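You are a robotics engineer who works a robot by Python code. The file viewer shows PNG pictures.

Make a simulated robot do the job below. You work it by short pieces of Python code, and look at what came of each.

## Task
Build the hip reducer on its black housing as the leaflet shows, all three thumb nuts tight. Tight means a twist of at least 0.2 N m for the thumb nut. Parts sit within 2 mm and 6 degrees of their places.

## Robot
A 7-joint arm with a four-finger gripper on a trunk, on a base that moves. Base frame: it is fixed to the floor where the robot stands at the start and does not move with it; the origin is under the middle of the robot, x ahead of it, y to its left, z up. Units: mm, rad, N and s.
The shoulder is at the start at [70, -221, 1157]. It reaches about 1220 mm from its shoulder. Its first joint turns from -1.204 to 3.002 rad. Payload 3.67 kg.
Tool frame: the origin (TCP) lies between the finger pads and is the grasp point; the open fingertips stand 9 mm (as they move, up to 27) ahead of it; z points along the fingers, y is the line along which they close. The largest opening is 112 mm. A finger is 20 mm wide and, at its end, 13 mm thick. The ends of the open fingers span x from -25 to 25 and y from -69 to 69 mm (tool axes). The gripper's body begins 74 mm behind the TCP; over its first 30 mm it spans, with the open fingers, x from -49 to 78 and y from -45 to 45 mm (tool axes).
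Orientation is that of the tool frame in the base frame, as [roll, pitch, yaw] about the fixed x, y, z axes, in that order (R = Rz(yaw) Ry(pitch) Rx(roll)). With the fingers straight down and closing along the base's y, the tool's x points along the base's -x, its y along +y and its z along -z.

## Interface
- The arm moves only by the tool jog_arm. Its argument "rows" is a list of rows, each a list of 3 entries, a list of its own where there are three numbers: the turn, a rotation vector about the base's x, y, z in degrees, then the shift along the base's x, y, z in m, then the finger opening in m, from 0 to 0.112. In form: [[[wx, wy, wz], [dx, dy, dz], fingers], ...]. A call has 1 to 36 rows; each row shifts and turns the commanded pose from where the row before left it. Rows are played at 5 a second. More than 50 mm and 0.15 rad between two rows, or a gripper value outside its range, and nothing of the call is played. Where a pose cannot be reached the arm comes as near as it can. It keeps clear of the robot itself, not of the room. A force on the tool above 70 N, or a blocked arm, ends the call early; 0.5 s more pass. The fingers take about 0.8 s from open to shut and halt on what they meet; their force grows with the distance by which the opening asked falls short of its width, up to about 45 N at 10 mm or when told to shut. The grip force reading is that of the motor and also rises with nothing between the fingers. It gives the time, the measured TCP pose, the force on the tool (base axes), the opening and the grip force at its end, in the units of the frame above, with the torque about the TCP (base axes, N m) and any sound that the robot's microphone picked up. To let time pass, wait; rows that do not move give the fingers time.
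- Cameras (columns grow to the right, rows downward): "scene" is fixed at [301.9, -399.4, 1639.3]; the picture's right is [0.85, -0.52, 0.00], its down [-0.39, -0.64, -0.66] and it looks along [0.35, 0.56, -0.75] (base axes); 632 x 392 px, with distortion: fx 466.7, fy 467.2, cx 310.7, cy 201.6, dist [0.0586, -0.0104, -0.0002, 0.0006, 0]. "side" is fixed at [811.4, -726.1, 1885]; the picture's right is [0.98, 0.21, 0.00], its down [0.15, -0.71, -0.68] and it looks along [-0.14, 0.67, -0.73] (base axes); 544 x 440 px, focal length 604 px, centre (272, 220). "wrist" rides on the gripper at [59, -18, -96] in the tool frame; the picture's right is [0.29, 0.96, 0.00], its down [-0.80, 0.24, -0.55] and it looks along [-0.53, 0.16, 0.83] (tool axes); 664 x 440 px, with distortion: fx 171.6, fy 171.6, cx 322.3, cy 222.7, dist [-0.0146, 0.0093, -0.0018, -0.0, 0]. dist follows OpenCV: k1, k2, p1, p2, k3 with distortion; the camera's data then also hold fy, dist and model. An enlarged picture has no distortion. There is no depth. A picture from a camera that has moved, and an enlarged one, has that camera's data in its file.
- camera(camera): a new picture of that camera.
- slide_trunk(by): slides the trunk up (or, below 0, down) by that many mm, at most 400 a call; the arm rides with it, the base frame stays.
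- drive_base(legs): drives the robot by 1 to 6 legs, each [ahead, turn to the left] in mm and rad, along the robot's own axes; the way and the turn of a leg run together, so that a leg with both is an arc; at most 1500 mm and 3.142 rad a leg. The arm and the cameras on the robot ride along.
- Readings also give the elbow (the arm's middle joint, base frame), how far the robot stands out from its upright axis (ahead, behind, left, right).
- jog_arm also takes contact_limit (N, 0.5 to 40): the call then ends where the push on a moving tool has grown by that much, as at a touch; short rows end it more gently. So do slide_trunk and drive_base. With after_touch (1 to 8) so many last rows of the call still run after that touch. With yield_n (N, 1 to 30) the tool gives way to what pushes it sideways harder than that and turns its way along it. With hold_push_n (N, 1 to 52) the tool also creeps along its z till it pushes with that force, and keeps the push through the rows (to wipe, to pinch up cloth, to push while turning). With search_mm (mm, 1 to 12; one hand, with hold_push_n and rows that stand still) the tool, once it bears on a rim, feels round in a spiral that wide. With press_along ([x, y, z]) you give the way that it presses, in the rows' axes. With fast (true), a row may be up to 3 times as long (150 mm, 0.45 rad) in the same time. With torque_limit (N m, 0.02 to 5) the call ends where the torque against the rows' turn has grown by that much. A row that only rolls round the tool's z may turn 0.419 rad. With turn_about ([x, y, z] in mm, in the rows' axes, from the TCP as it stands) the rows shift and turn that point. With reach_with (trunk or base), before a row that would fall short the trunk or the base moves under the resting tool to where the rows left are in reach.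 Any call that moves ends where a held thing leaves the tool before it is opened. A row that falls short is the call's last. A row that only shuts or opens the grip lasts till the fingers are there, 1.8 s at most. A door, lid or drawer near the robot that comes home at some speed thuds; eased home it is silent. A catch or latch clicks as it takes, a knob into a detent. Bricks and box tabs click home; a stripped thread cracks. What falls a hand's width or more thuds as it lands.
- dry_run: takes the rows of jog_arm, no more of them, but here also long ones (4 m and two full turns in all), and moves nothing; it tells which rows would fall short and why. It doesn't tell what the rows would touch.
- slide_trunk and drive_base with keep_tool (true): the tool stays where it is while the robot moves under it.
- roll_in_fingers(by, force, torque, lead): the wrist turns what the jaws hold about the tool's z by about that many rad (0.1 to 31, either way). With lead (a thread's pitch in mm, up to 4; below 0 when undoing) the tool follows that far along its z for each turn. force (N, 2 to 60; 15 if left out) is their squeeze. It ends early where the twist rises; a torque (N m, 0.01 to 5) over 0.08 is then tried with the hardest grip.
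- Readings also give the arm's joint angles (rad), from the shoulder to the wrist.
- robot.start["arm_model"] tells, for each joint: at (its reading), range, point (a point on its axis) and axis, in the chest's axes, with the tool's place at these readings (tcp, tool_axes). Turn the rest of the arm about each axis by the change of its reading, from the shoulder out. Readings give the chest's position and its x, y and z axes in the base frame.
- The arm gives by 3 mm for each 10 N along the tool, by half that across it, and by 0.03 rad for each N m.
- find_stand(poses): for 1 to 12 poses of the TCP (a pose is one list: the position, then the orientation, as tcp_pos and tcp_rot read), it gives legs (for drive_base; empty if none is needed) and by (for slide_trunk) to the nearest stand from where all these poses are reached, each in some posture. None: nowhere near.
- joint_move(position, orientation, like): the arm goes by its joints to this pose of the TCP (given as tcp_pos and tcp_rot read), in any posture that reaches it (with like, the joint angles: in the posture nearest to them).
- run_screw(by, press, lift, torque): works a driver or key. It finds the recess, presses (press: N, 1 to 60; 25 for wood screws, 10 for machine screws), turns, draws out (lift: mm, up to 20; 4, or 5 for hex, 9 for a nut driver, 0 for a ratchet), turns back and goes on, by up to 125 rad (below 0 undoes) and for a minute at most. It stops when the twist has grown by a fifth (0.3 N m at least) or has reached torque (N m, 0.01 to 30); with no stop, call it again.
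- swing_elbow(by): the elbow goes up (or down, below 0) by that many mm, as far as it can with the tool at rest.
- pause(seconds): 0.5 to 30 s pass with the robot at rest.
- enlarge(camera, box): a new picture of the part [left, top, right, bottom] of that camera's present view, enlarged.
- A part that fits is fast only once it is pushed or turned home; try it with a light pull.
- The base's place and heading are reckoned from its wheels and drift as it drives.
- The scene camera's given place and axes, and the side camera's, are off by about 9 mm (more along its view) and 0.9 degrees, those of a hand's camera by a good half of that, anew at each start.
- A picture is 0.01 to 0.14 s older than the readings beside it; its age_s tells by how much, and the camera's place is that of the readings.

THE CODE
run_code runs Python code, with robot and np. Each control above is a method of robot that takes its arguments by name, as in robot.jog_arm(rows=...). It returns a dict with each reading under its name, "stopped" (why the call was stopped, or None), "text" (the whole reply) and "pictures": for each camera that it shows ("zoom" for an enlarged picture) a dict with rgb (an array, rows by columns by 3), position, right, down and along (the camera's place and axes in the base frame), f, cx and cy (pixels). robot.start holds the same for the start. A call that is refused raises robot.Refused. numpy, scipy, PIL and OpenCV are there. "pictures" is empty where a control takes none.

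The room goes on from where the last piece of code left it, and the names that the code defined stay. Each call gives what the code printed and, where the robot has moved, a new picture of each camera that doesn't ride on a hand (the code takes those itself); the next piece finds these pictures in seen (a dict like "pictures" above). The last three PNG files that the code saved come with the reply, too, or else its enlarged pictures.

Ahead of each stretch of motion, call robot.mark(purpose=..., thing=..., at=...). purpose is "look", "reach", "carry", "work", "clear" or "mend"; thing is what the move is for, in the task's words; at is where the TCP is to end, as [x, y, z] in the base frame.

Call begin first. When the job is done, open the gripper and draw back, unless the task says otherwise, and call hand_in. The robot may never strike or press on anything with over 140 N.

Request:
begin()

```text
The code runs in /workdir/runs/start0.
t: 0.0
tcp_pos: [488.9, 225.9, 1187.4]
tcp_rot: [3.14, -0.001, -3.141]
force: [-0.8, -0.3, 0.4]
torque: [-0.01, 0.01, 0.04]
width: 112.0
grasp_force: 0.1
joint angles: [2.913, -0.204, 0.81, 1.847, -0.033, -0.99, 0.848]
elbow: [208.3, -87.9, 1640.5]
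trunk travel left (down, up): [-605.0, 235.0]
robot x, y, heading: [-2.5, -1.5, 0.001]
stands out: [557.0, 280.0, 303.0, 301.0]
chest position: [0.7, 0.4, 1156.1]
chest axes: [[1.0, 0.0, -0.0001], [0.0, 1.0, 0.0001], [0.0001, -0.0001, 1.0]]
at 0 s; pictures: scene, side
```

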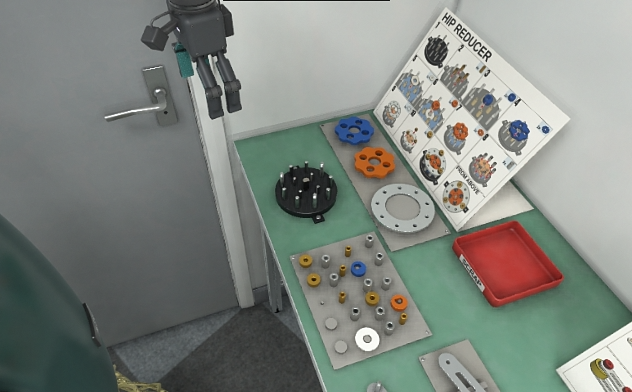

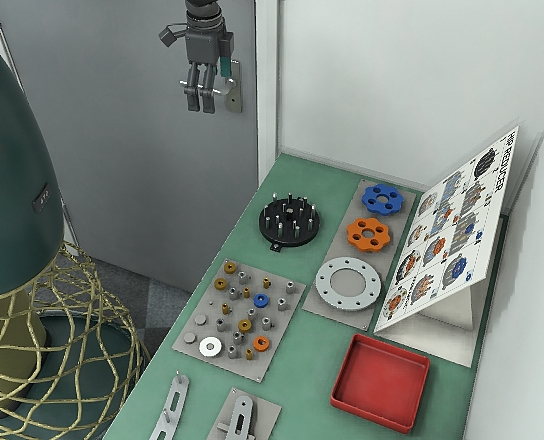

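```python
from PIL import Image
import cv2, json
def save(p,name):
    Image.fromarray(p['rgb']).save(name)
print(robot.start.keys())
print(robot.start['arm_model'])
r=robot.enlarge(camera='scene',box=[370,0,580,235]); z=r['pictures']['zoom']; print(z['rgb'].shape, {k:v for k,v in z.items() if k!='rgb'}); save(z,'a.png')
r=robot.enlarge(camera='scene',box=[280,225,440,375]); save(r['pictures']['zoom'],'b.png')
r=robot.enlarge(camera='scene',box=[265,105,455,255]); save(r['pictures']['zoom'],'c.png')
```

```text
dict_keys(['stopped', 'text', 't', 'tcp_pos', 'tcp_rot', 'force', 'torque', 'width', 'grasp_force', 'joint angles', 'elbow', 'trunk travel left (down, up)', 'robot x, y, heading', 'stands out', 'chest position', 'chest axes', 'pictures', 'arm_model'])
{'at': [2.91226, -0.2042, 0.80983, 1.84726, -0.03403, -0.98995, 0.84771], 'range': [[-1.15192, 2.96706], [-0.40143, 2.56563], [-2.56563, 2.56563], [0.03491, 2.51327], [-2.86234, 2.86234], [-2.00713, 2.00713], [-3.00197, 3.00197]], 'point': [[69.9, -136.1, 0.1], [69.9, -221.4, 0.1], [104.6, -189.8, 148.9], [208.9, -90.0, 485.0], [308.1, 20.5, 431.3], [488.6, 225.1, 252.2], [488.6, 225.1, 197.2]], 'axis': [[0.0, -1.0, 0.0001], [0.9738, 0.0, -0.2272], [0.2225, 0.2029, 0.9536], [-0.737, 0.6752, 0.0283], [0.5532, 0.6268, -0.5487], [0.7498, -0.6616, 0.0001], [0.0001, -0.0001, -1.0]], 'slides': [False, False, False, False, False, False, False], 'tcp': [488.7, 225.1, 30.7], 'tool_axes': [[-1.0, -0.0001, -0.0001], [-0.0001, 1.0, -0.0001], [0.0001, -0.0001, -1.0]]}
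(389, 632, 3) {'position': array([ 301.9, -399.4, 1639.3]), 'right': array([ 0.8518, -0.5239,  0.    ]), 'down': array([-0.3938, -0.6402, -0.6596]), 'along': array([ 0.3455,  0.5618, -0.7517]), 'f': 782.4, 'cx': 90.6, 'cy': 333.4, 'age_s': 0.05}
at 0 s; pictures: a.png, b.png, c.png
```

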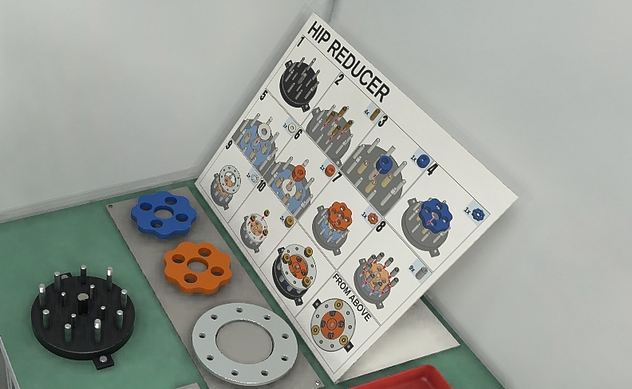

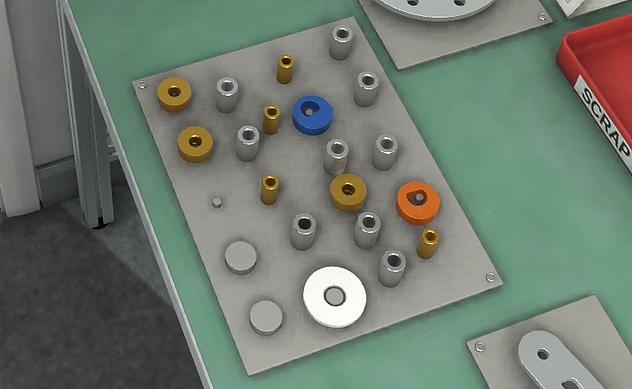

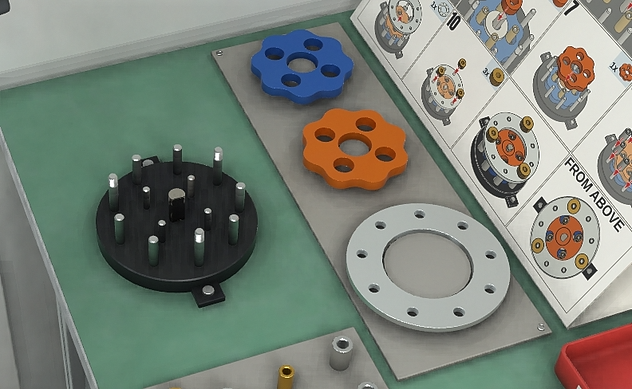

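```python
def zoom(cam,box):
    return robot.enlarge(camera=cam,box=box)['pictures']['zoom']
def ray(p,u,v):
    d=np.array(p['along'])+np.array(p['right'])*(u-p['cx'])/p['f']+np.array(p['down'])*(v-p['cy'])/p['f']
    return d/np.linalg.norm(d)
def proj(p,X):
    X=np.asarray(X,float)-np.array(p['position'])
    z=X@np.array(p['along'])
    return np.stack([p['cx']+p['f']*(X@np.array(p['right']))/z, p['cy']+p['f']*(X@np.array(p['down']))/z],-1)
# mosaic at 6x of the scene camera (undistorted)
def mosaic(cam,x0,y0,x1,y1,W,H,s=6):
    tiles=[]
    w=W/s;h=H/s
    y=y0
    while y<y1:
        x=x0
        while x<x1:
            tiles.append(zoom(cam,[int(x),int(y),int(x+w),int(y+h)]))
            x+=w-8
        y+=h-8
    return tiles
tiles=mosaic('scene',370,0,570,235,632,392)
print(len(tiles),[(t['f'],t['cx'],t['cy'],t['rgb'].shape) for t in tiles])
z0=z
# corners of leaflet in z0 picture
cor=np.array([[314,13],[518,197],[331,383],[195,183]],float)
norm=np.stack([(cor[:,0]-z0['cx'])/z0['f'],(cor[:,1]-z0['cy'])/z0['f']],-1)
Wd,Hd=1500,1400
Hm=cv2.getPerspectiveTransform(np.float32([[0,0],[Wd,0],[Wd,Hd],[0,Hd]]),np.float32(norm))
out=np.zeros((Hd,Wd,3),np.uint8)
for t in tiles:
    K=np.array([[t['f'],0,t['cx']],[0,t['f'],t['cy']],[0,0,1]])
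    M=K@Hm
    w=cv2.warpPerspective(t['rgb'],M,(Wd,Hd),flags=cv2.INTER_CUBIC|cv2.WARP_INVERSE_MAP)
    m=np.zeros(t['rgb'].shape[:2],np.uint8); m[3:-3,3:-3]=255
    m=cv2.warpPerspective(m,M,(Wd,Hd),flags=cv2.INTER_NEAREST|cv2.WARP_INVERSE_MAP)
    out[m>0]=w[m>0]
Image.fromarray(out).save('a.png')
```

```text
Traceback (most recent call last):
  File "code2", line 23, in <module>
    tiles=mosaic('scene',370,0,570,235,632,392)
  File "code2", line 19, in mosaic
    tiles.append(zoom(cam,[int(x),int(y),int(x+w),int(y+h)]))
                 ~~~~^^^^^^^^^^^^^^^^^^^^^^^^^^^^^^^^^^^^^^^
  File "code2", line 3, in zoom
    return robot.enlarge(camera=cam,box=box)['pictures']['zoom']
           ~~~~~~~~~~~~~^^^^^^^^^^^^^^^^^^^^
Refused: 670 is not a number from 0 to 632
at 0 s; pictures: 005_zoom.png, 006_zoom.png
```

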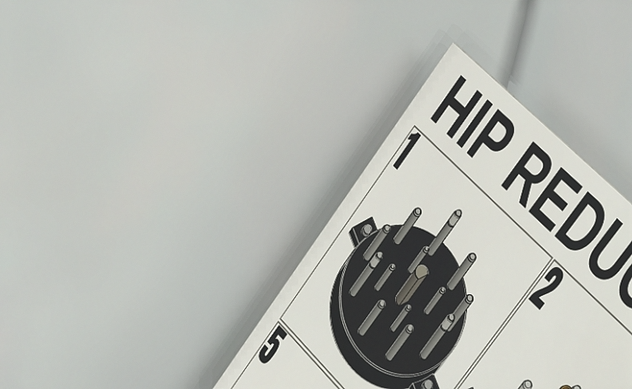

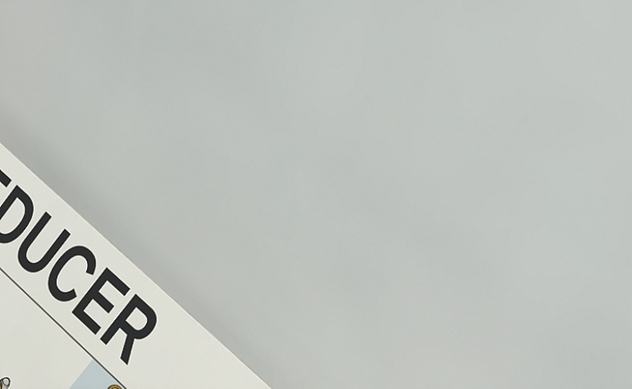

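```python
def mosaic(cam,x0,y0,x1,y1,W,H,s=6):
    tiles=[]
    w=int(W/s);h=int(H/s)
    nx=max(1,int(np.ceil((x1-x0-8)/(w-8)))); ny=max(1,int(np.ceil((y1-y0-8)/(h-8))))
    for y in np.linspace(y0,max(y0,y1-h),ny):
        for x in np.linspace(x0,max(x0,x1-w),nx):
            tiles.append(zoom(cam,[int(x),int(y),int(x)+w,int(y)+h]))
    return tiles
tiles=mosaic('scene',370,0,575,235,632,392)
z0=z
cor=np.array([[314,13],[518,197],[331,383],[195,183]],float)
norm=np.stack([(cor[:,0]-z0['cx'])/z0['f'],(cor[:,1]-z0['cy'])/z0['f']],-1)
Wd,Hd=1800,1500
Hm=cv2.getPerspectiveTransform(np.float32([[0,0],[Wd,0],[Wd,Hd],[0,Hd]]),np.float32(norm))
out=np.zeros((Hd,Wd,3),np.uint8)
for t in tiles:
    K=np.array([[t['f'],0,t['cx']],[0,t['f'],t['cy']],[0,0,1]])
    M=K@Hm
    w=cv2.warpPerspective(t['rgb'],M,(Wd,Hd),flags=cv2.INTER_CUBIC|cv2.WARP_INVERSE_MAP)
    m=np.zeros(t['rgb'].shape[:2],np.uint8); m[3:-3,3:-3]=255
    m=cv2.warpPerspective(m,M,(Wd,Hd),flags=cv2.INTER_NEAREST|cv2.WARP_INVERSE_MAP)
    out[m>0]=w[m>0]
leaf=out
Image.fromarray(out).save('a.png')
```

```text
at 0 s; pictures: a.png
```

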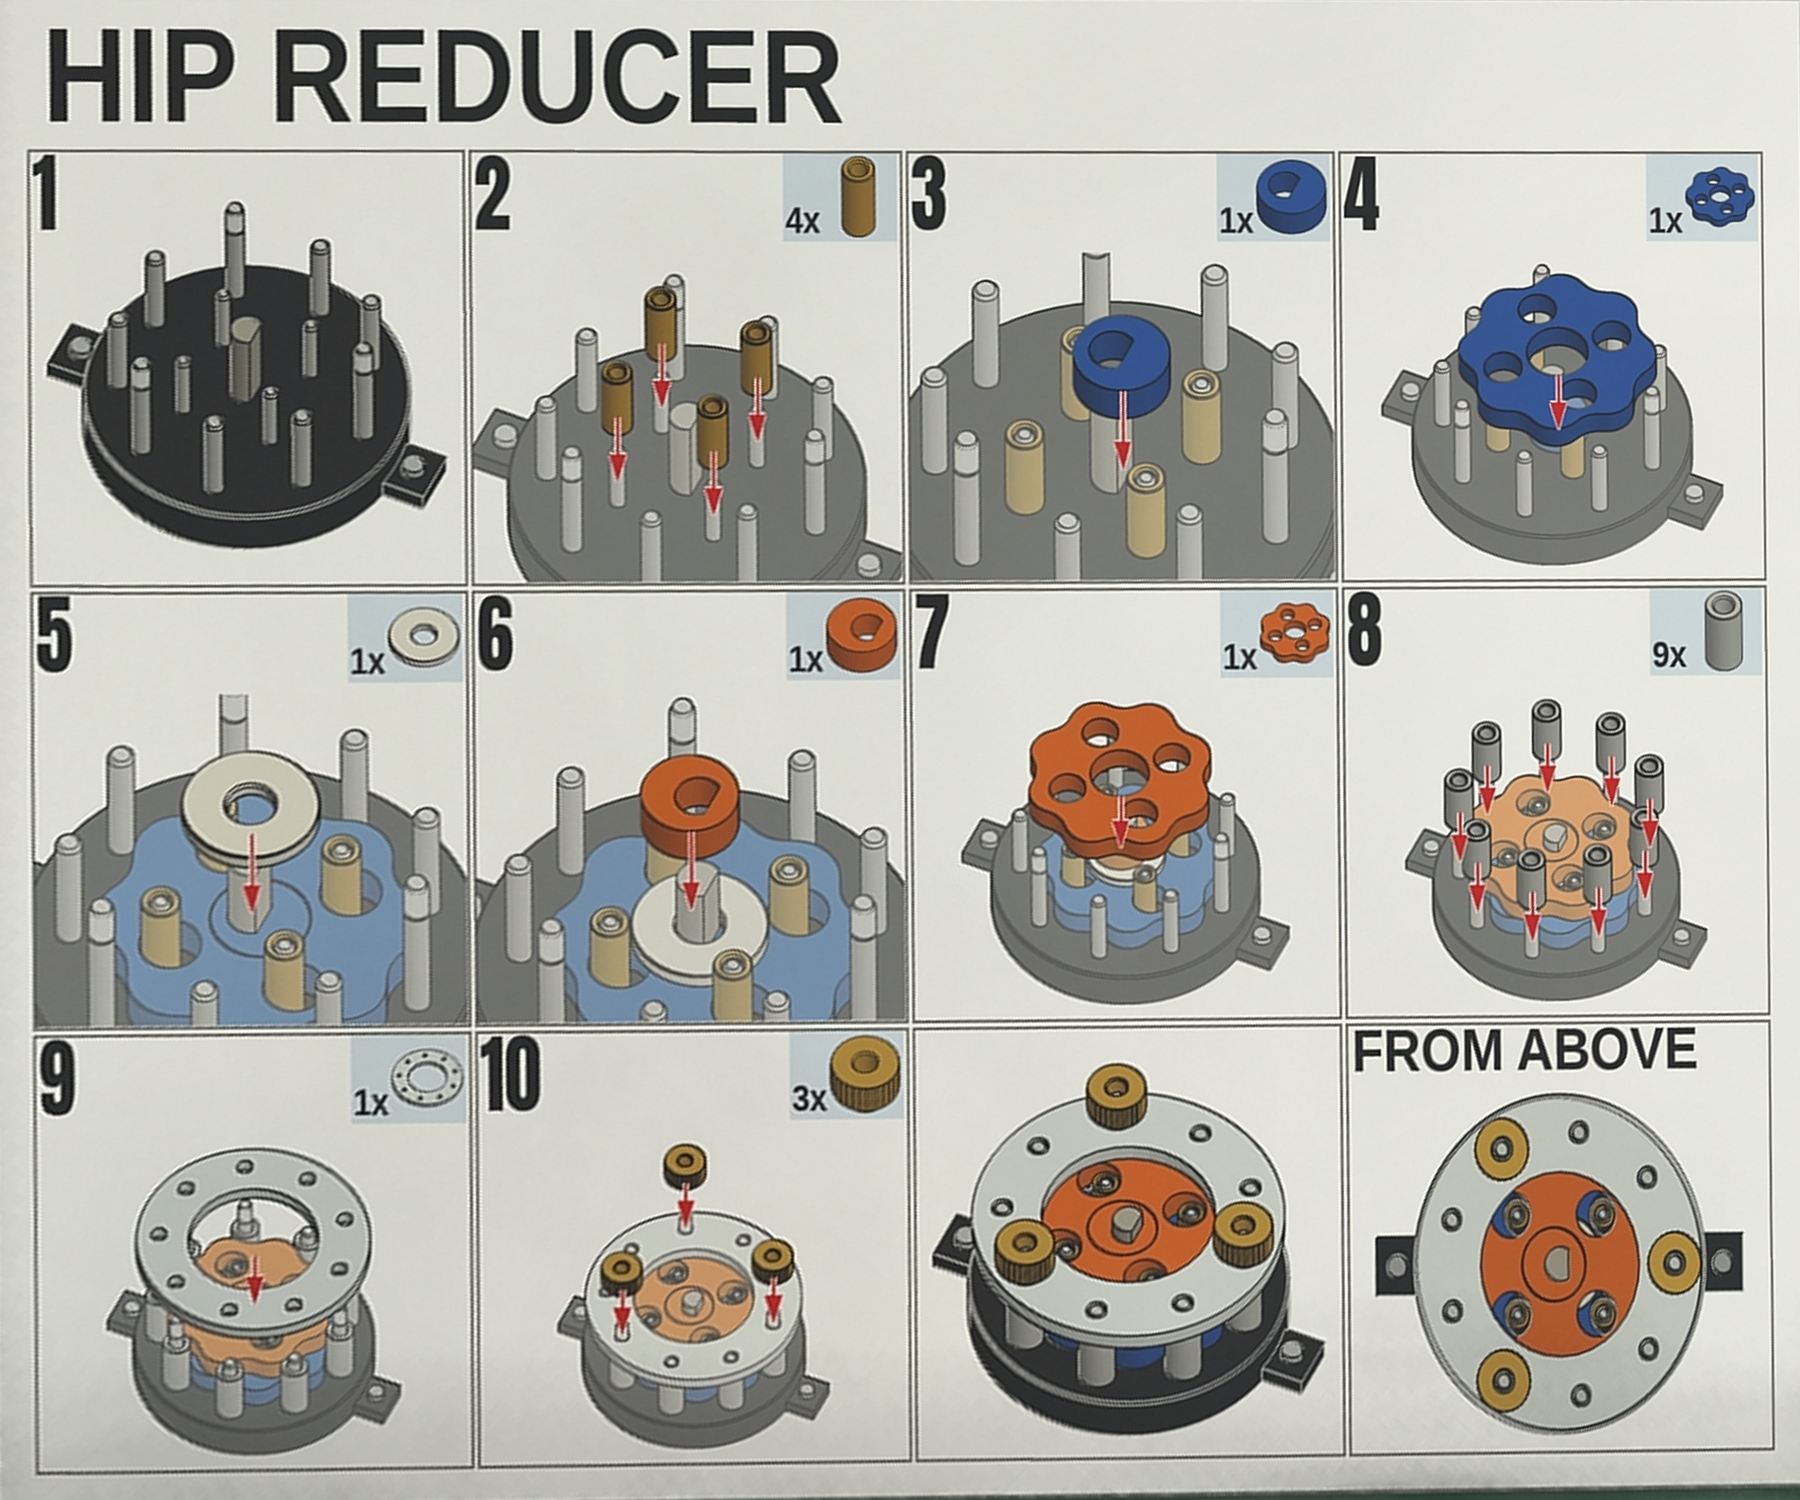

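```python
def leafpart(x0,y0,x1,y1,s):
    sx=s*1.15; 
    Wo,Ho=int((x1-x0)*sx),int((y1-y0)*s)
    A=np.array([[1/sx,0,x0],[0,1/s,y0],[0,0,1]])
    out=np.zeros((Ho,Wo,3),np.uint8)
    for t in tiles:
        K=np.array([[t['f'],0,t['cx']],[0,t['f'],t['cy']],[0,0,1]])
        M=K@Hm@A
        w=cv2.warpPerspective(t['rgb'],M,(Wo,Ho),flags=cv2.INTER_CUBIC|cv2.WARP_INVERSE_MAP)
        m=np.zeros(t['rgb'].shape[:2],np.uint8); m[3:-3,3:-3]=255
        m=cv2.warpPerspective(m,M,(Wo,Ho),flags=cv2.INTER_NEAREST|cv2.WARP_INVERSE_MAP)
        out[m>0]=w[m>0]
    return out
Image.fromarray(leafpart(900,1020,1790,1470,1.7)).save('a.png')
Image.fromarray(leafpart(900,140,1790,1030,1.4)).save('b.png')
Image.fromarray(leafpart(20,580,910,1030,1.7)).save('c.png')
```

```text
at 0 s; pictures: a.png, b.png, c.png
```

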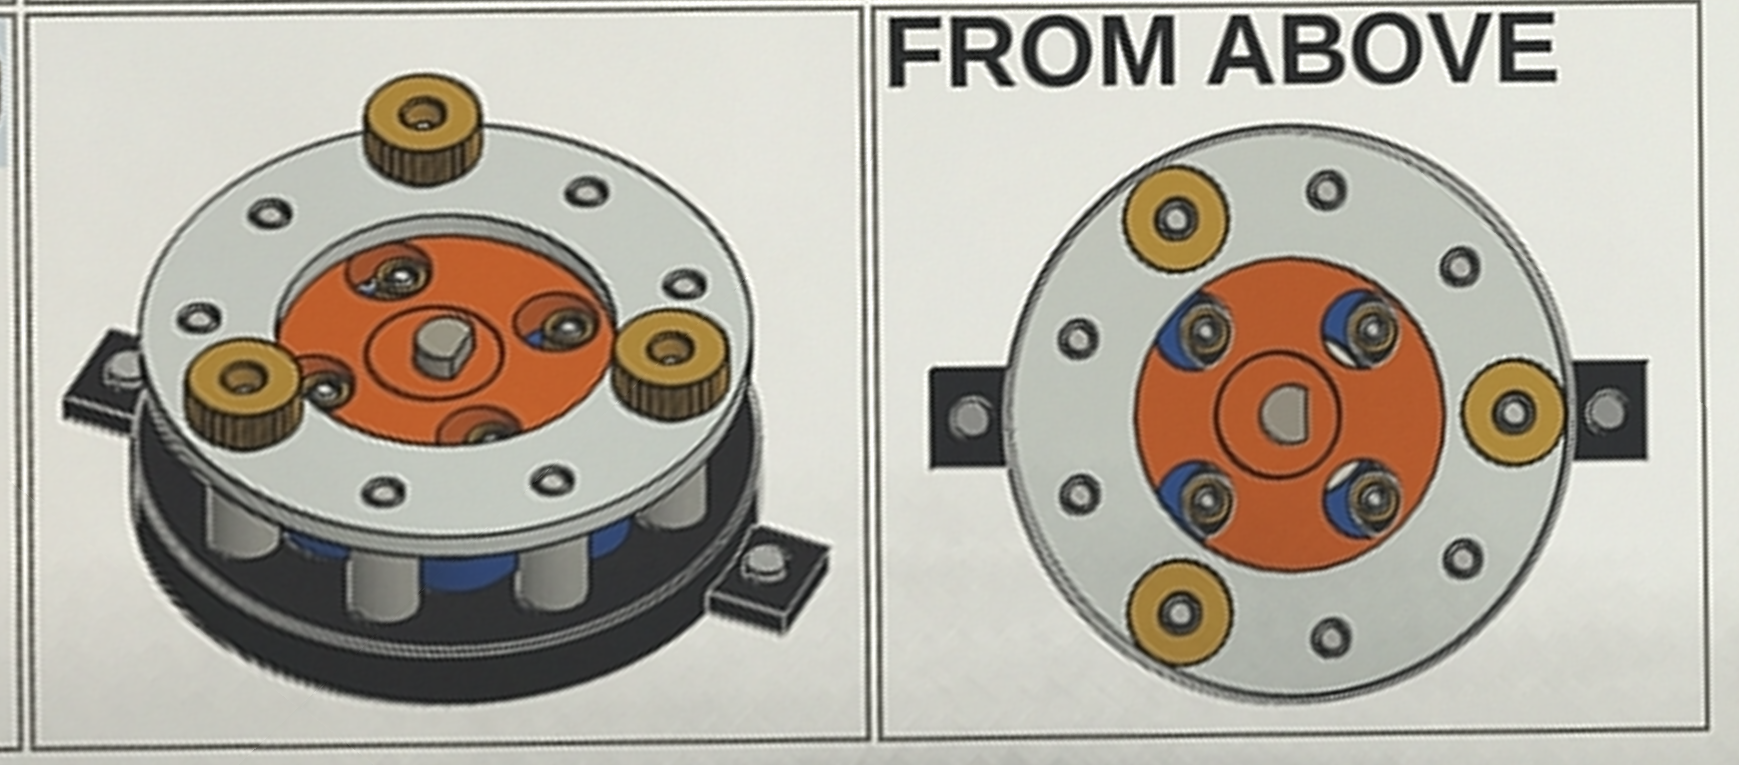

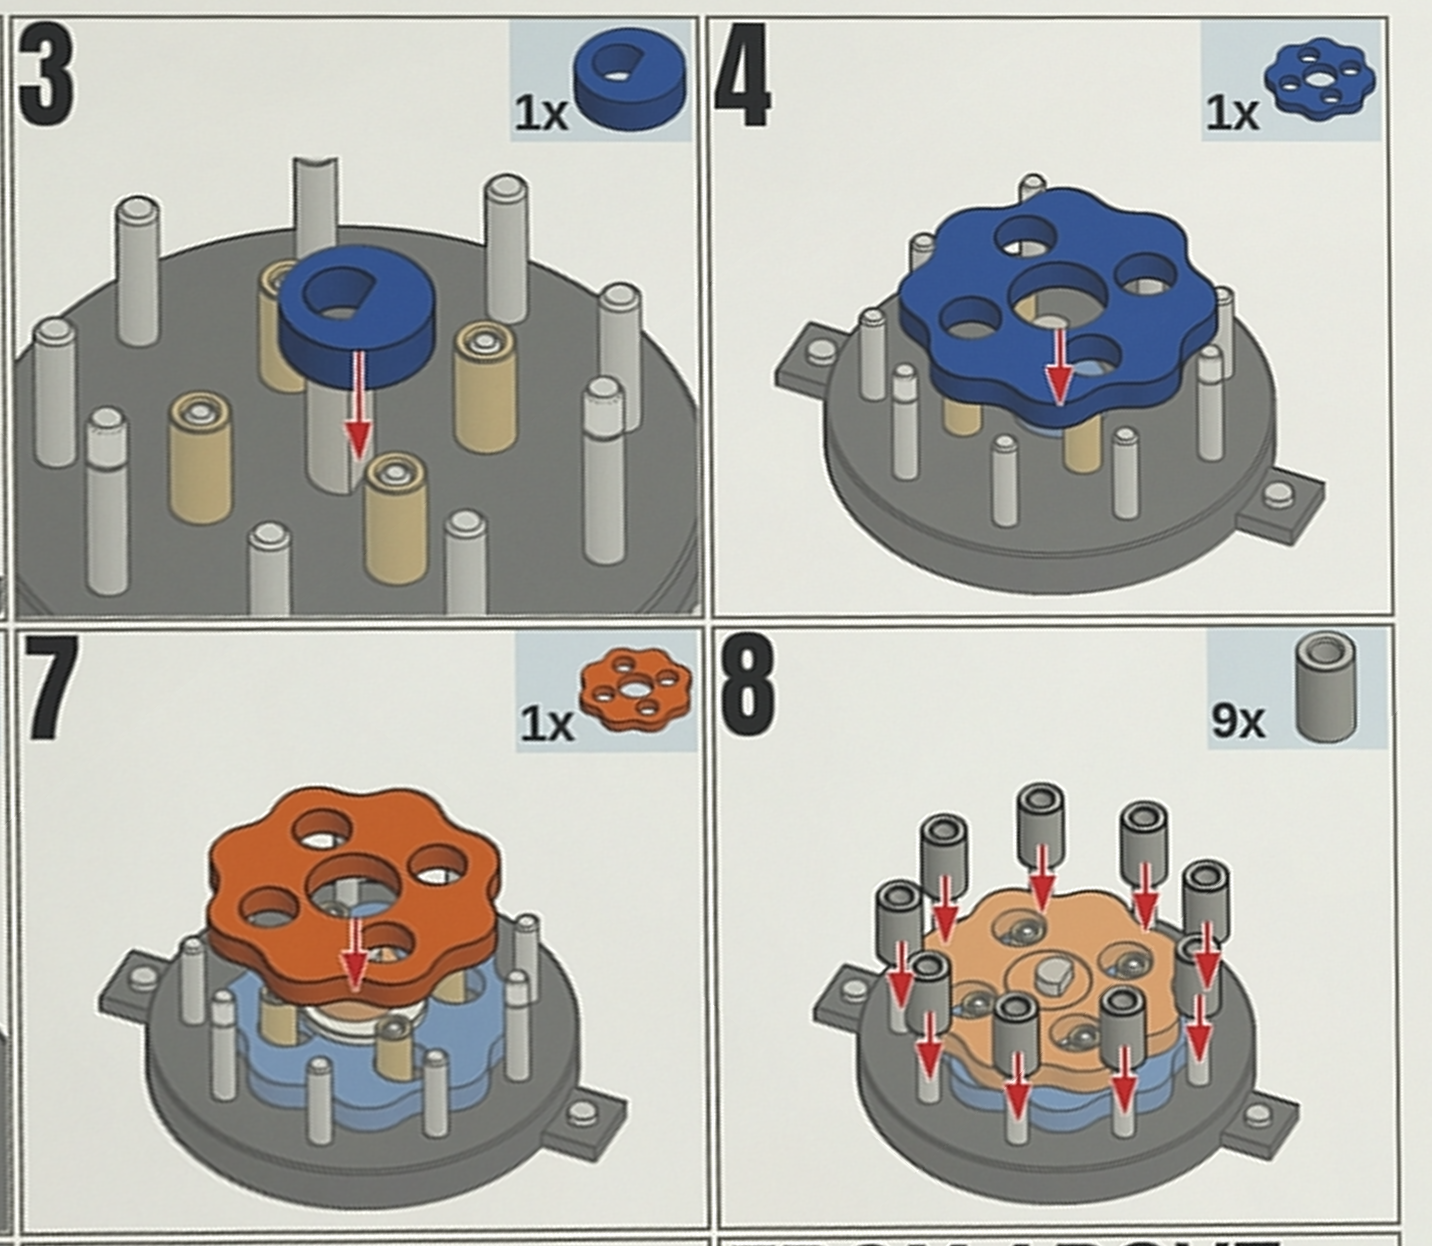

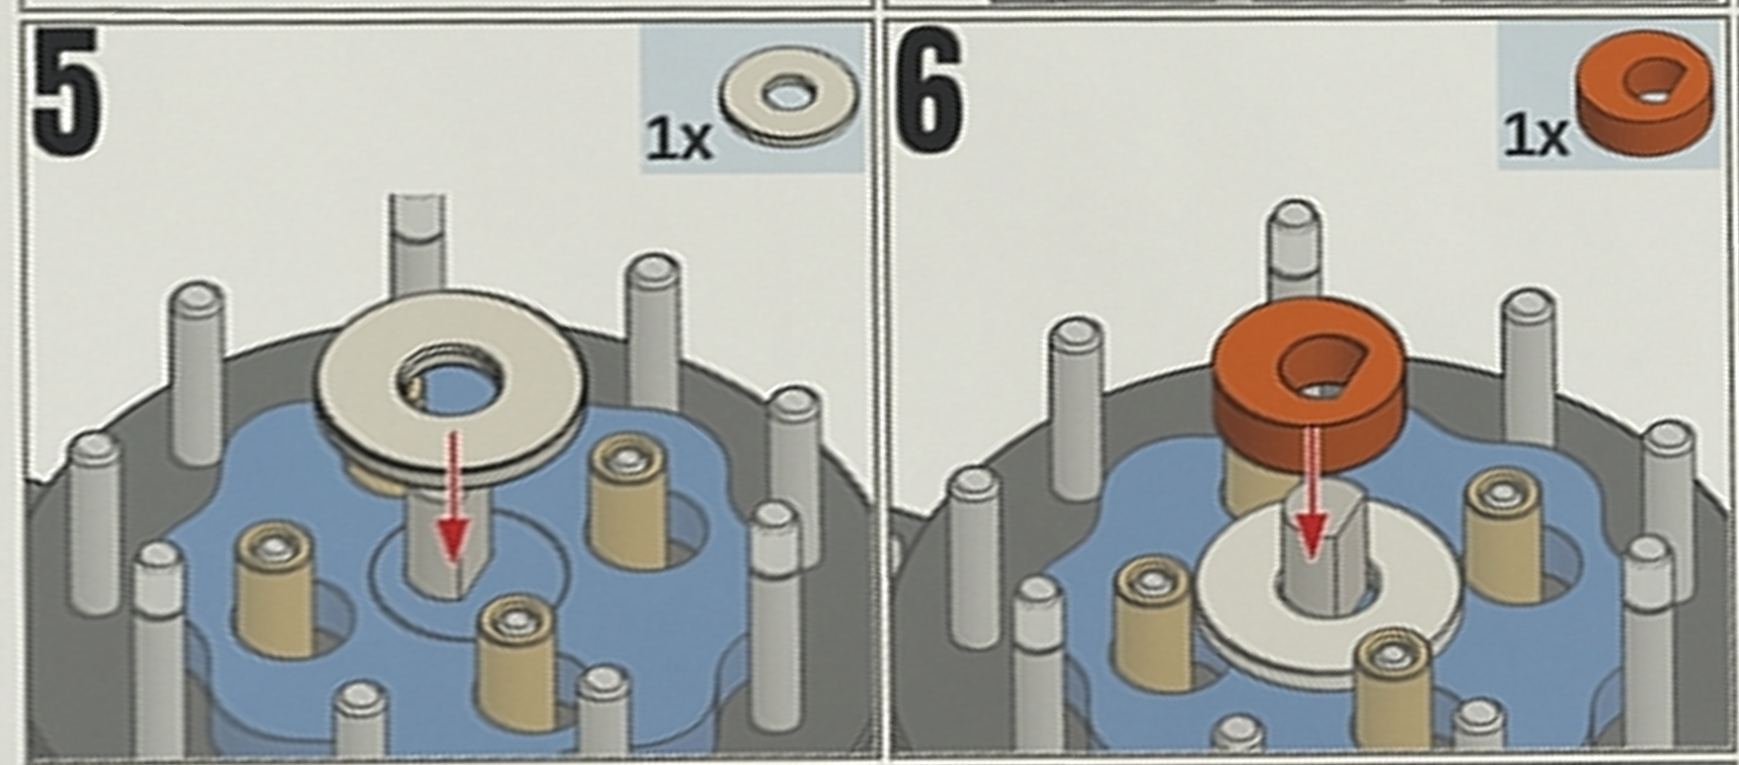

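```python
def bigview(cam,box,s=6):
    W,H={'scene':(632,392),'side':(544,440),'wrist':(664,440)}[cam]
    ts=mosaic(cam,box[0],box[1],box[2],box[3],W,H,s)
    f=ts[0]['f']
    xs0=min(-t['cx']/t['f'] for t in ts); ys0=min(-t['cy']/t['f'] for t in ts)
    xs1=max((t['rgb'].shape[1]-t['cx'])/t['f'] for t in ts); ys1=max((t['rgb'].shape[0]-t['cy'])/t['f'] for t in ts)
    Wo,Ho=int((xs1-xs0)*f),int((ys1-ys0)*f)
    cx,cy=-xs0*f,-ys0*f
    out=np.zeros((Ho,Wo,3),np.uint8)
    for t in ts:
        k=t['f']/f
        M=np.array([[k,0,t['cx']-k*cx],[0,k,t['cy']-k*cy]])
        w=cv2.warpAffine(t['rgb'],M,(Wo,Ho),flags=cv2.INTER_CUBIC|cv2.WARP_INVERSE_MAP,borderMode=cv2.BORDER_REPLICATE)
        m=np.zeros(t['rgb'].shape[:2],np.uint8); m[2:-2,2:-2]=255
        m=cv2.warpAffine(m,M,(Wo,Ho),flags=cv2.INTER_NEAREST|cv2.WARP_INVERSE_MAP)
        out[m>0]=w[m>0]
    p=dict(ts[0]); p.update(rgb=out,f=f,cx=cx,cy=cy)
    return p
S0=bigview('scene',[265,105,455,380]); D0=bigview('side',[165,170,420,390])
save(S0,'a.png'); save(D0,'b.png')
for p in (S0,D0): print({k:v for k,v in p.items() if k!='rgb'},p['rgb'].shape)
```

```text
{'position': array([ 301.9, -399.4, 1639.3]), 'right': array([ 0.8518, -0.5239,  0.    ]), 'down': array([-0.3938, -0.6402, -0.6596]), 'along': array([ 0.3455,  0.5618, -0.7517]), 'f': 2810.9, 'cx': 276.332227538923, 'cy': 579.4, 'age_s': 0.05} (1645, 1143, 3)
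{'position': array([ 811.4, -726.1, 1885. ]), 'right': array([0.9775, 0.2111, 0.    ]), 'down': array([ 0.1542, -0.7141, -0.6828]), 'along': array([-0.1441,  0.6675, -0.7306]), 'f': 3643.2, 'cx': 645.7, 'cy': 301.4, 'age_s': 0.021} (1326, 1538, 3)
at 0 s; pictures: a.png, b.png
```

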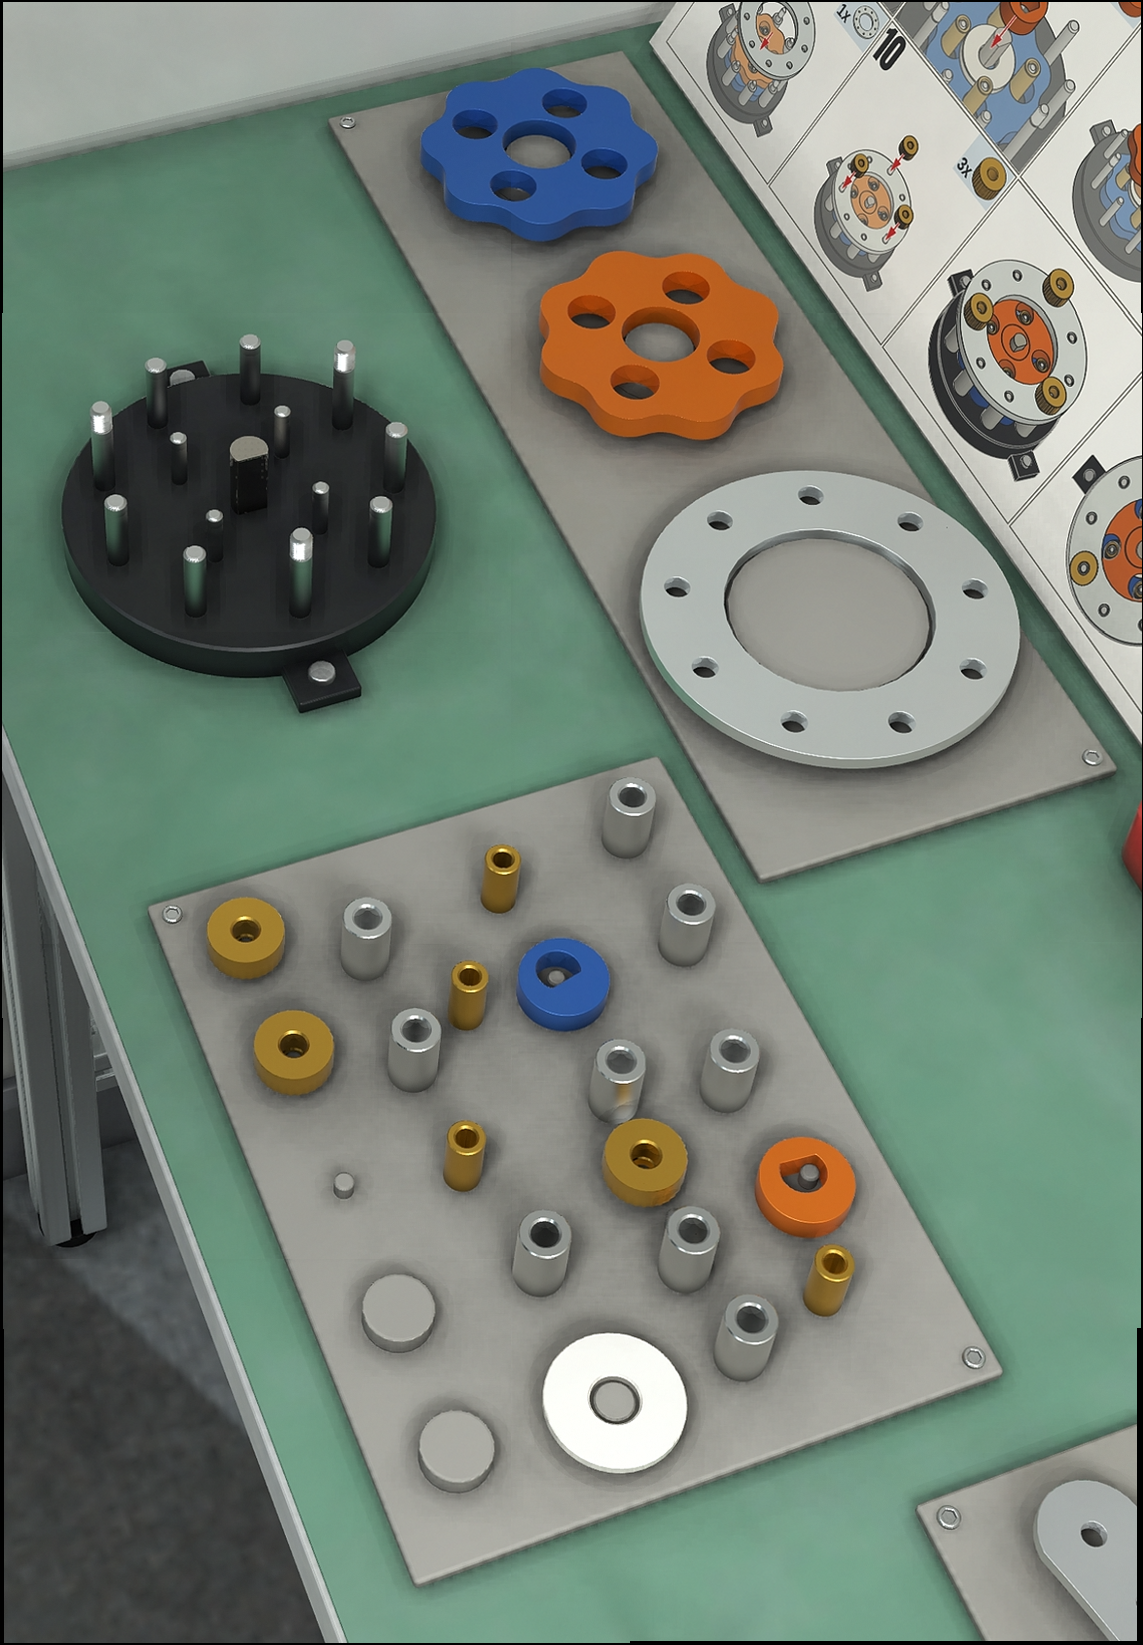

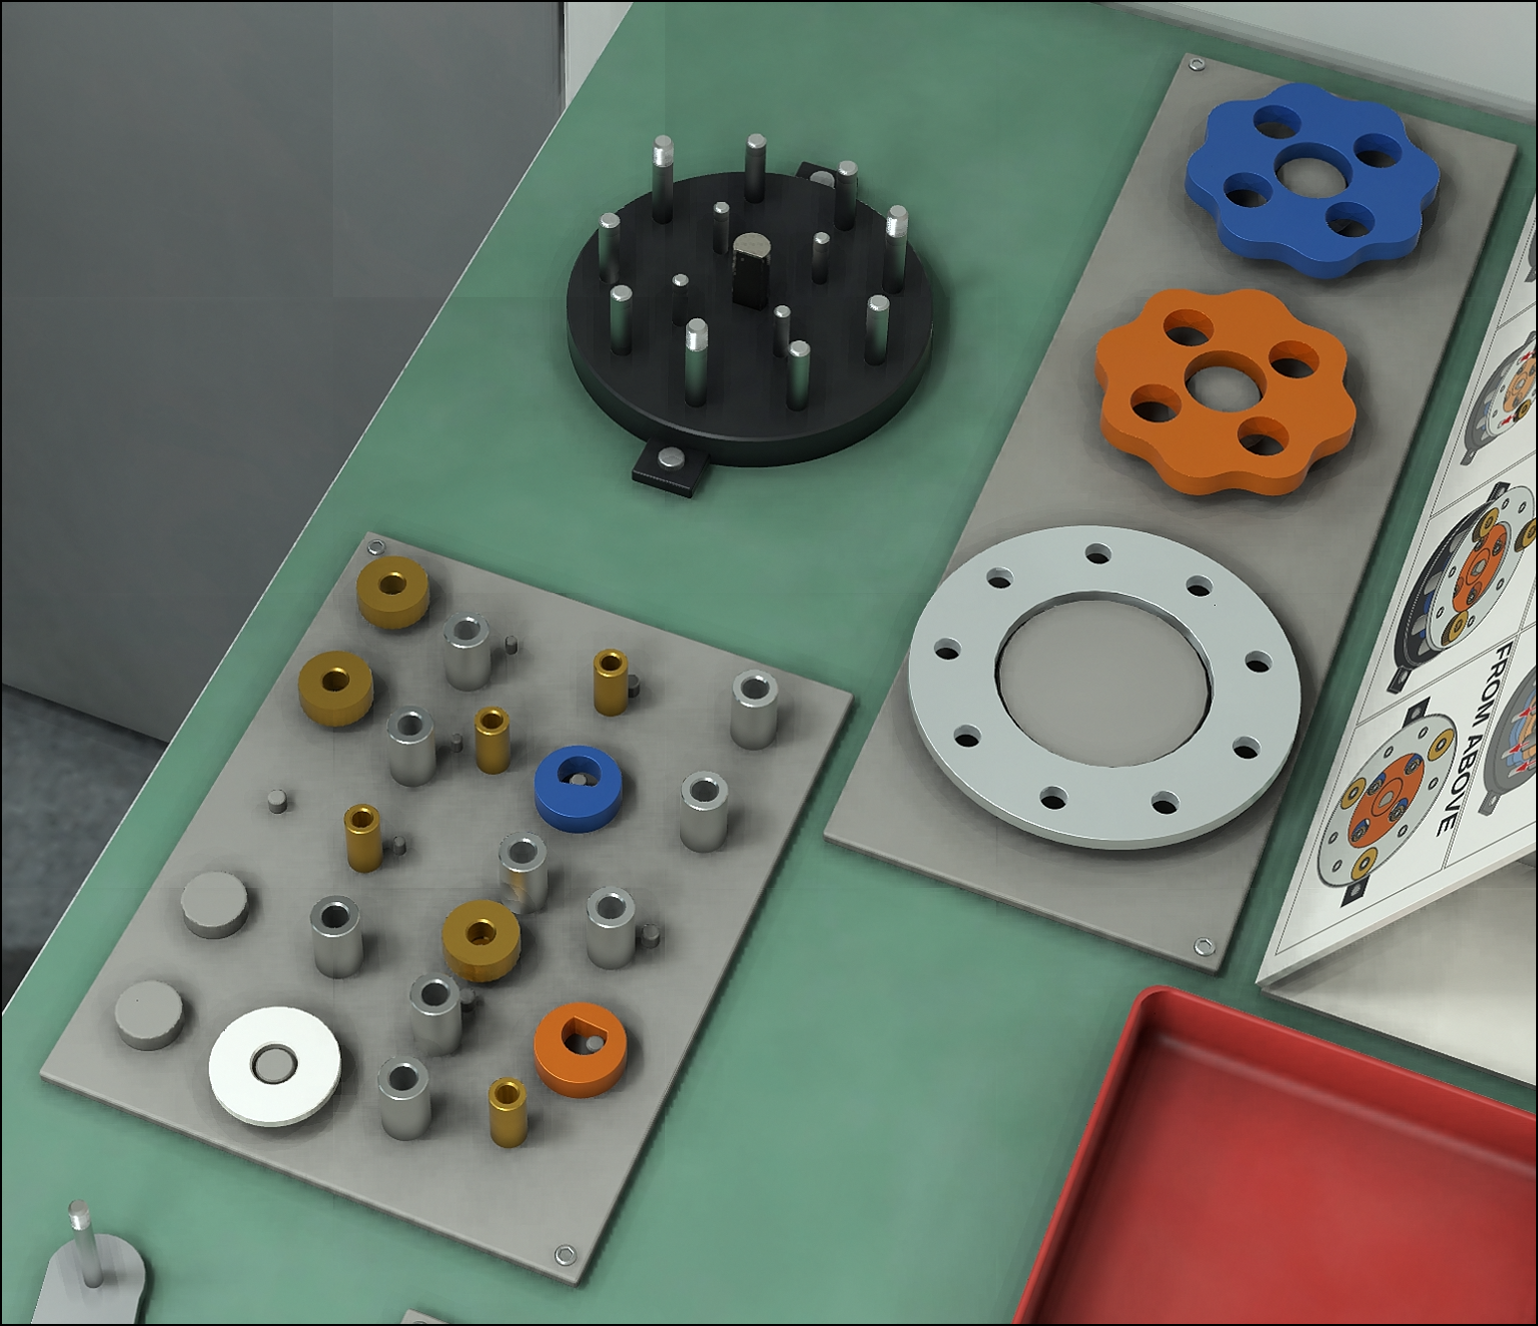

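```python
G1=bigview('scene',[135,0,260,130]); G2=bigview('side',[150,0,250,125])
save(G1,'a.png'); save(G2,'b.png')
r=robot.camera(camera='wrist'); W0=r['pictures']['wrist']; print({k:v for k,v in W0.items() if k!='rgb'})
Image.fromarray(cv2.resize(W0['rgb'],None,fx=2,fy=2,interpolation=cv2.INTER_CUBIC)).save('c.png')
print(r['text'])
```

```text
{'position': array([ 429.4,  207.2, 1282.6]), 'right': array([-2.884e-01,  9.575e-01, -4.000e-04]), 'down': array([0.7972, 0.2404, 0.5538]), 'along': array([ 0.5303,  0.1593, -0.8326]), 'f': 171.6, 'cx': 322.3, 'cy': 222.7, 'fy': 171.6, 'dist': array([-0.0146,  0.0093, -0.0018, -0.    ,  0.    ]), 'model': 'radial', 'age_s': 0.034}
taken
at 0 s; pictures: a.png, b.png, c.png
```

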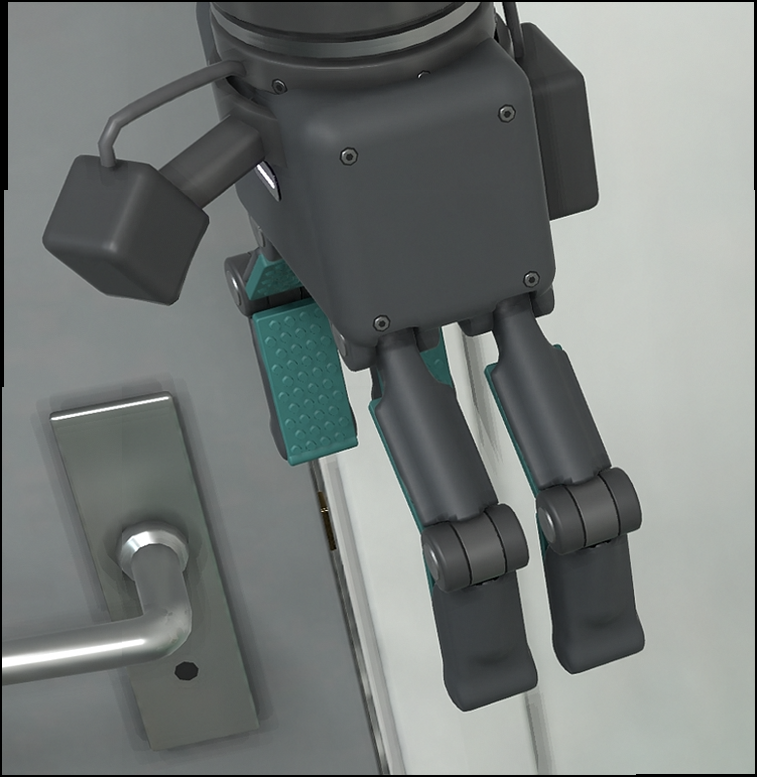

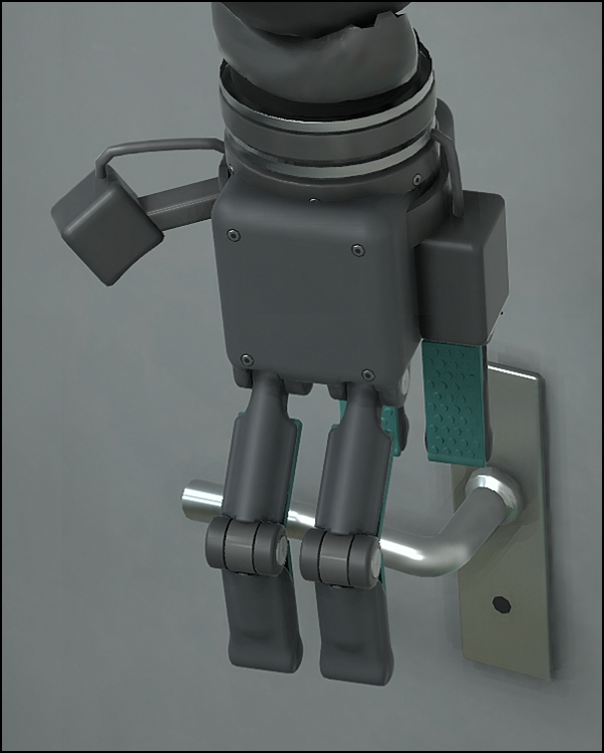

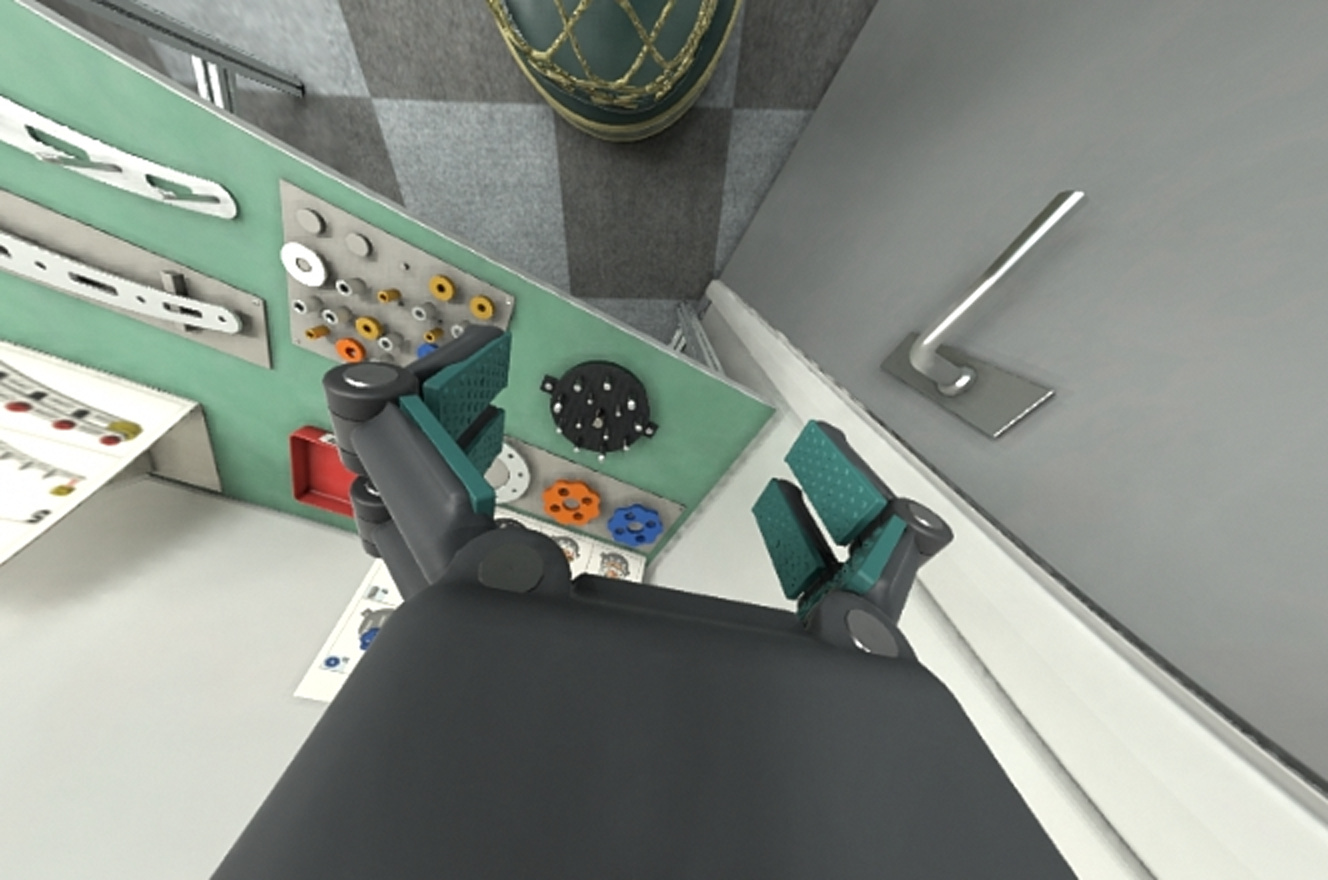

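```python
from scipy.spatial.transform import Rotation as Rot
from scipy.optimize import least_squares
np.set_printoptions(precision=2,suppress=True,linewidth=160)
pts={
'T1':((301,537),(696,326)),'P1':((380,503),(799,347)),'P2':((396,429),(878,302)),'T2':((344,347),(897,212)),'P4':((249,341),(847,167)),'P5':((155,365),(756,140)),'T3':((100,408),(663,142)),'P7':((115,501),(609,219)),'P8':((194,552),(621,292)),
'I0':((320,487),(782,311)),'I1':((282,411),(821,238)),'I2':((178,437),(721,207)),'I3':((214,515),(680,280)),'shaft':((248,448),(751,245)),
's1':((172,913),(376,546)),'s2':((973,1356),(565,1254)),'s3':((347,122),(1196,64)),'s4':((1092,757),(1204,946)),'ear':((321,671),(671,457)),
'n1':((245,928),(392,582)),'n2':((293,1043),(335,679)),'n3':((646,1153),(481,932)),
'b1':((502,857),(610,660)),'b2':((469,974),(491,718)),'b3':((466,1135),(362,816)),'b4':((834,1261),(507,1090)),
'r1':((632,796),(755,686)),'r2':((690,903),(704,788)),'r3':((367,916),(466,629)),'r4':((415,1027),(410,722)),'r5':((620,1059),(522,850)),'r6':((734,1049),(610,905)),'r7':((545,1231),(335,914)),'r8':((693,1227),(434,992)),'r9':((751,1317),(403,1075)),
'w':((614,1399),(274,1063)),'cb':((563,977),(578,779)),'co':((806,1179),(580,1042)),
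'db':((539,143),(1313,169)),'do':((660,334),(1226,380)),'ring':((830,609),(1104,678)),
'peg':((343,1181),(276,797)),'puck1':((398,1307),(214,898)),'puck2':((456,1444),(149,1009)),
}
def tri(rs):
    A=np.zeros((3,3));b=np.zeros(3)
    for o,d in rs:
        M=np.eye(3)-np.outer(d,d);A+=M;b+=M@o
    X=np.linalg.solve(A,b)
    return X,[np.linalg.norm(np.cross(X-o,d)) for o,d in rs]
for k,(a,b) in pts.items():
    X,e=tri([(S0['position'],ray(S0,*a)),(D0['position'],ray(D0,*b))]); print(k,X,np.round(e[0],1))
Wz=bigview('wrist',[130,80,400,300]); save(Wz,'a.png'); print({k:v for k,v in Wz.items() if k!='rgb'})
```

```text
T1 [643.48 139.23 931.69] 1.7
P1 [679.89 145.68 922.11] 1.7
P2 [703.88 172.32 923.  ] 1.5
T2 [704.29 207.74 934.15] 1.4
P4 [681.19 235.5  925.79] 1.6
P5 [645.35 241.75 926.64] 1.7
T3 [613.39 224.15 936.23] 2.0
P7 [600.24 190.96 925.86] 2.2
P8 [612.2  157.57 924.08] 2.3
I0 [669.65 168.28 915.19] 1.9
I1 [677.12 205.88 916.96] 1.8
I2 [637.97 212.94 918.18] 2.0
I3 [630.39 175.11 916.23] 2.2
shaft [653.62 190.56 923.85] 2.0
s1 [544.94  59.16 880.29] 3.1
s2 [ 671.45 -190.3   866.19] 2.1
s3 [802.07 357.39 890.31] 1.4
s4 [850.83 -42.77 871.7 ] 0.7
ear [639.26 118.51 883.46] 2.3
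n1 [557.91  34.74 892.73] 2.8
n2 [549.24  -8.18 890.19] 3.0
n3 [621.57 -93.75 885.12] 2.6
b1 [640.58  11.81 899.28] 2.1
b2 [606.77 -19.26 898.14] 2.4
b3 [574.6  -65.24 896.16] 2.6
b4 [ 644.57 -153.05  891.59] 1.9
r1 [690.76  10.04 899.98] 1.4
r2 [682.16 -33.03 898.04] 1.6
r3 [590.09  13.52 901.38] 2.7
r4 [581.08 -27.56 899.8 ] 2.6
r5 [629.2  -68.15 897.07] 2.3
r6 [661.64 -82.75 896.21] 1.9
r7 [ 576.26 -103.81  896.26] 2.8
r8 [ 614.39 -124.79  895.07] 2.6
r9 [ 612.1  -155.34  893.39] 2.3
w [ 568.5  -151.04  879.47] 3.0
cb [638.15 -27.41 882.86] 1.9
co [ 660.88 -122.95  877.77] 2.2
db [852.3  293.14 903.61] 0.9
do [831.28 182.94 898.04] 0.8
ring [805.15  46.63 888.5 ] 1.0
peg [540.23 -51.5  878.6 ] 3.3
puck1 [531.69 -94.76 878.72] 3.2
puck2 [ 523.12 -138.04  876.4 ] 3.5
{'position': array([ 429.4,  207.2, 1282.6]), 'right': array([-0.29,  0.96, -0.  ]), 'down': array([0.8 , 0.24, 0.55]), 'along': array([ 0.53,  0.16, -0.83]), 'f': 1029.2, 'cx': 1159.6308832131022, 'cy': 857.2841880756181, 'age_s': 0.034}
at 0 s; pictures: a.png
```

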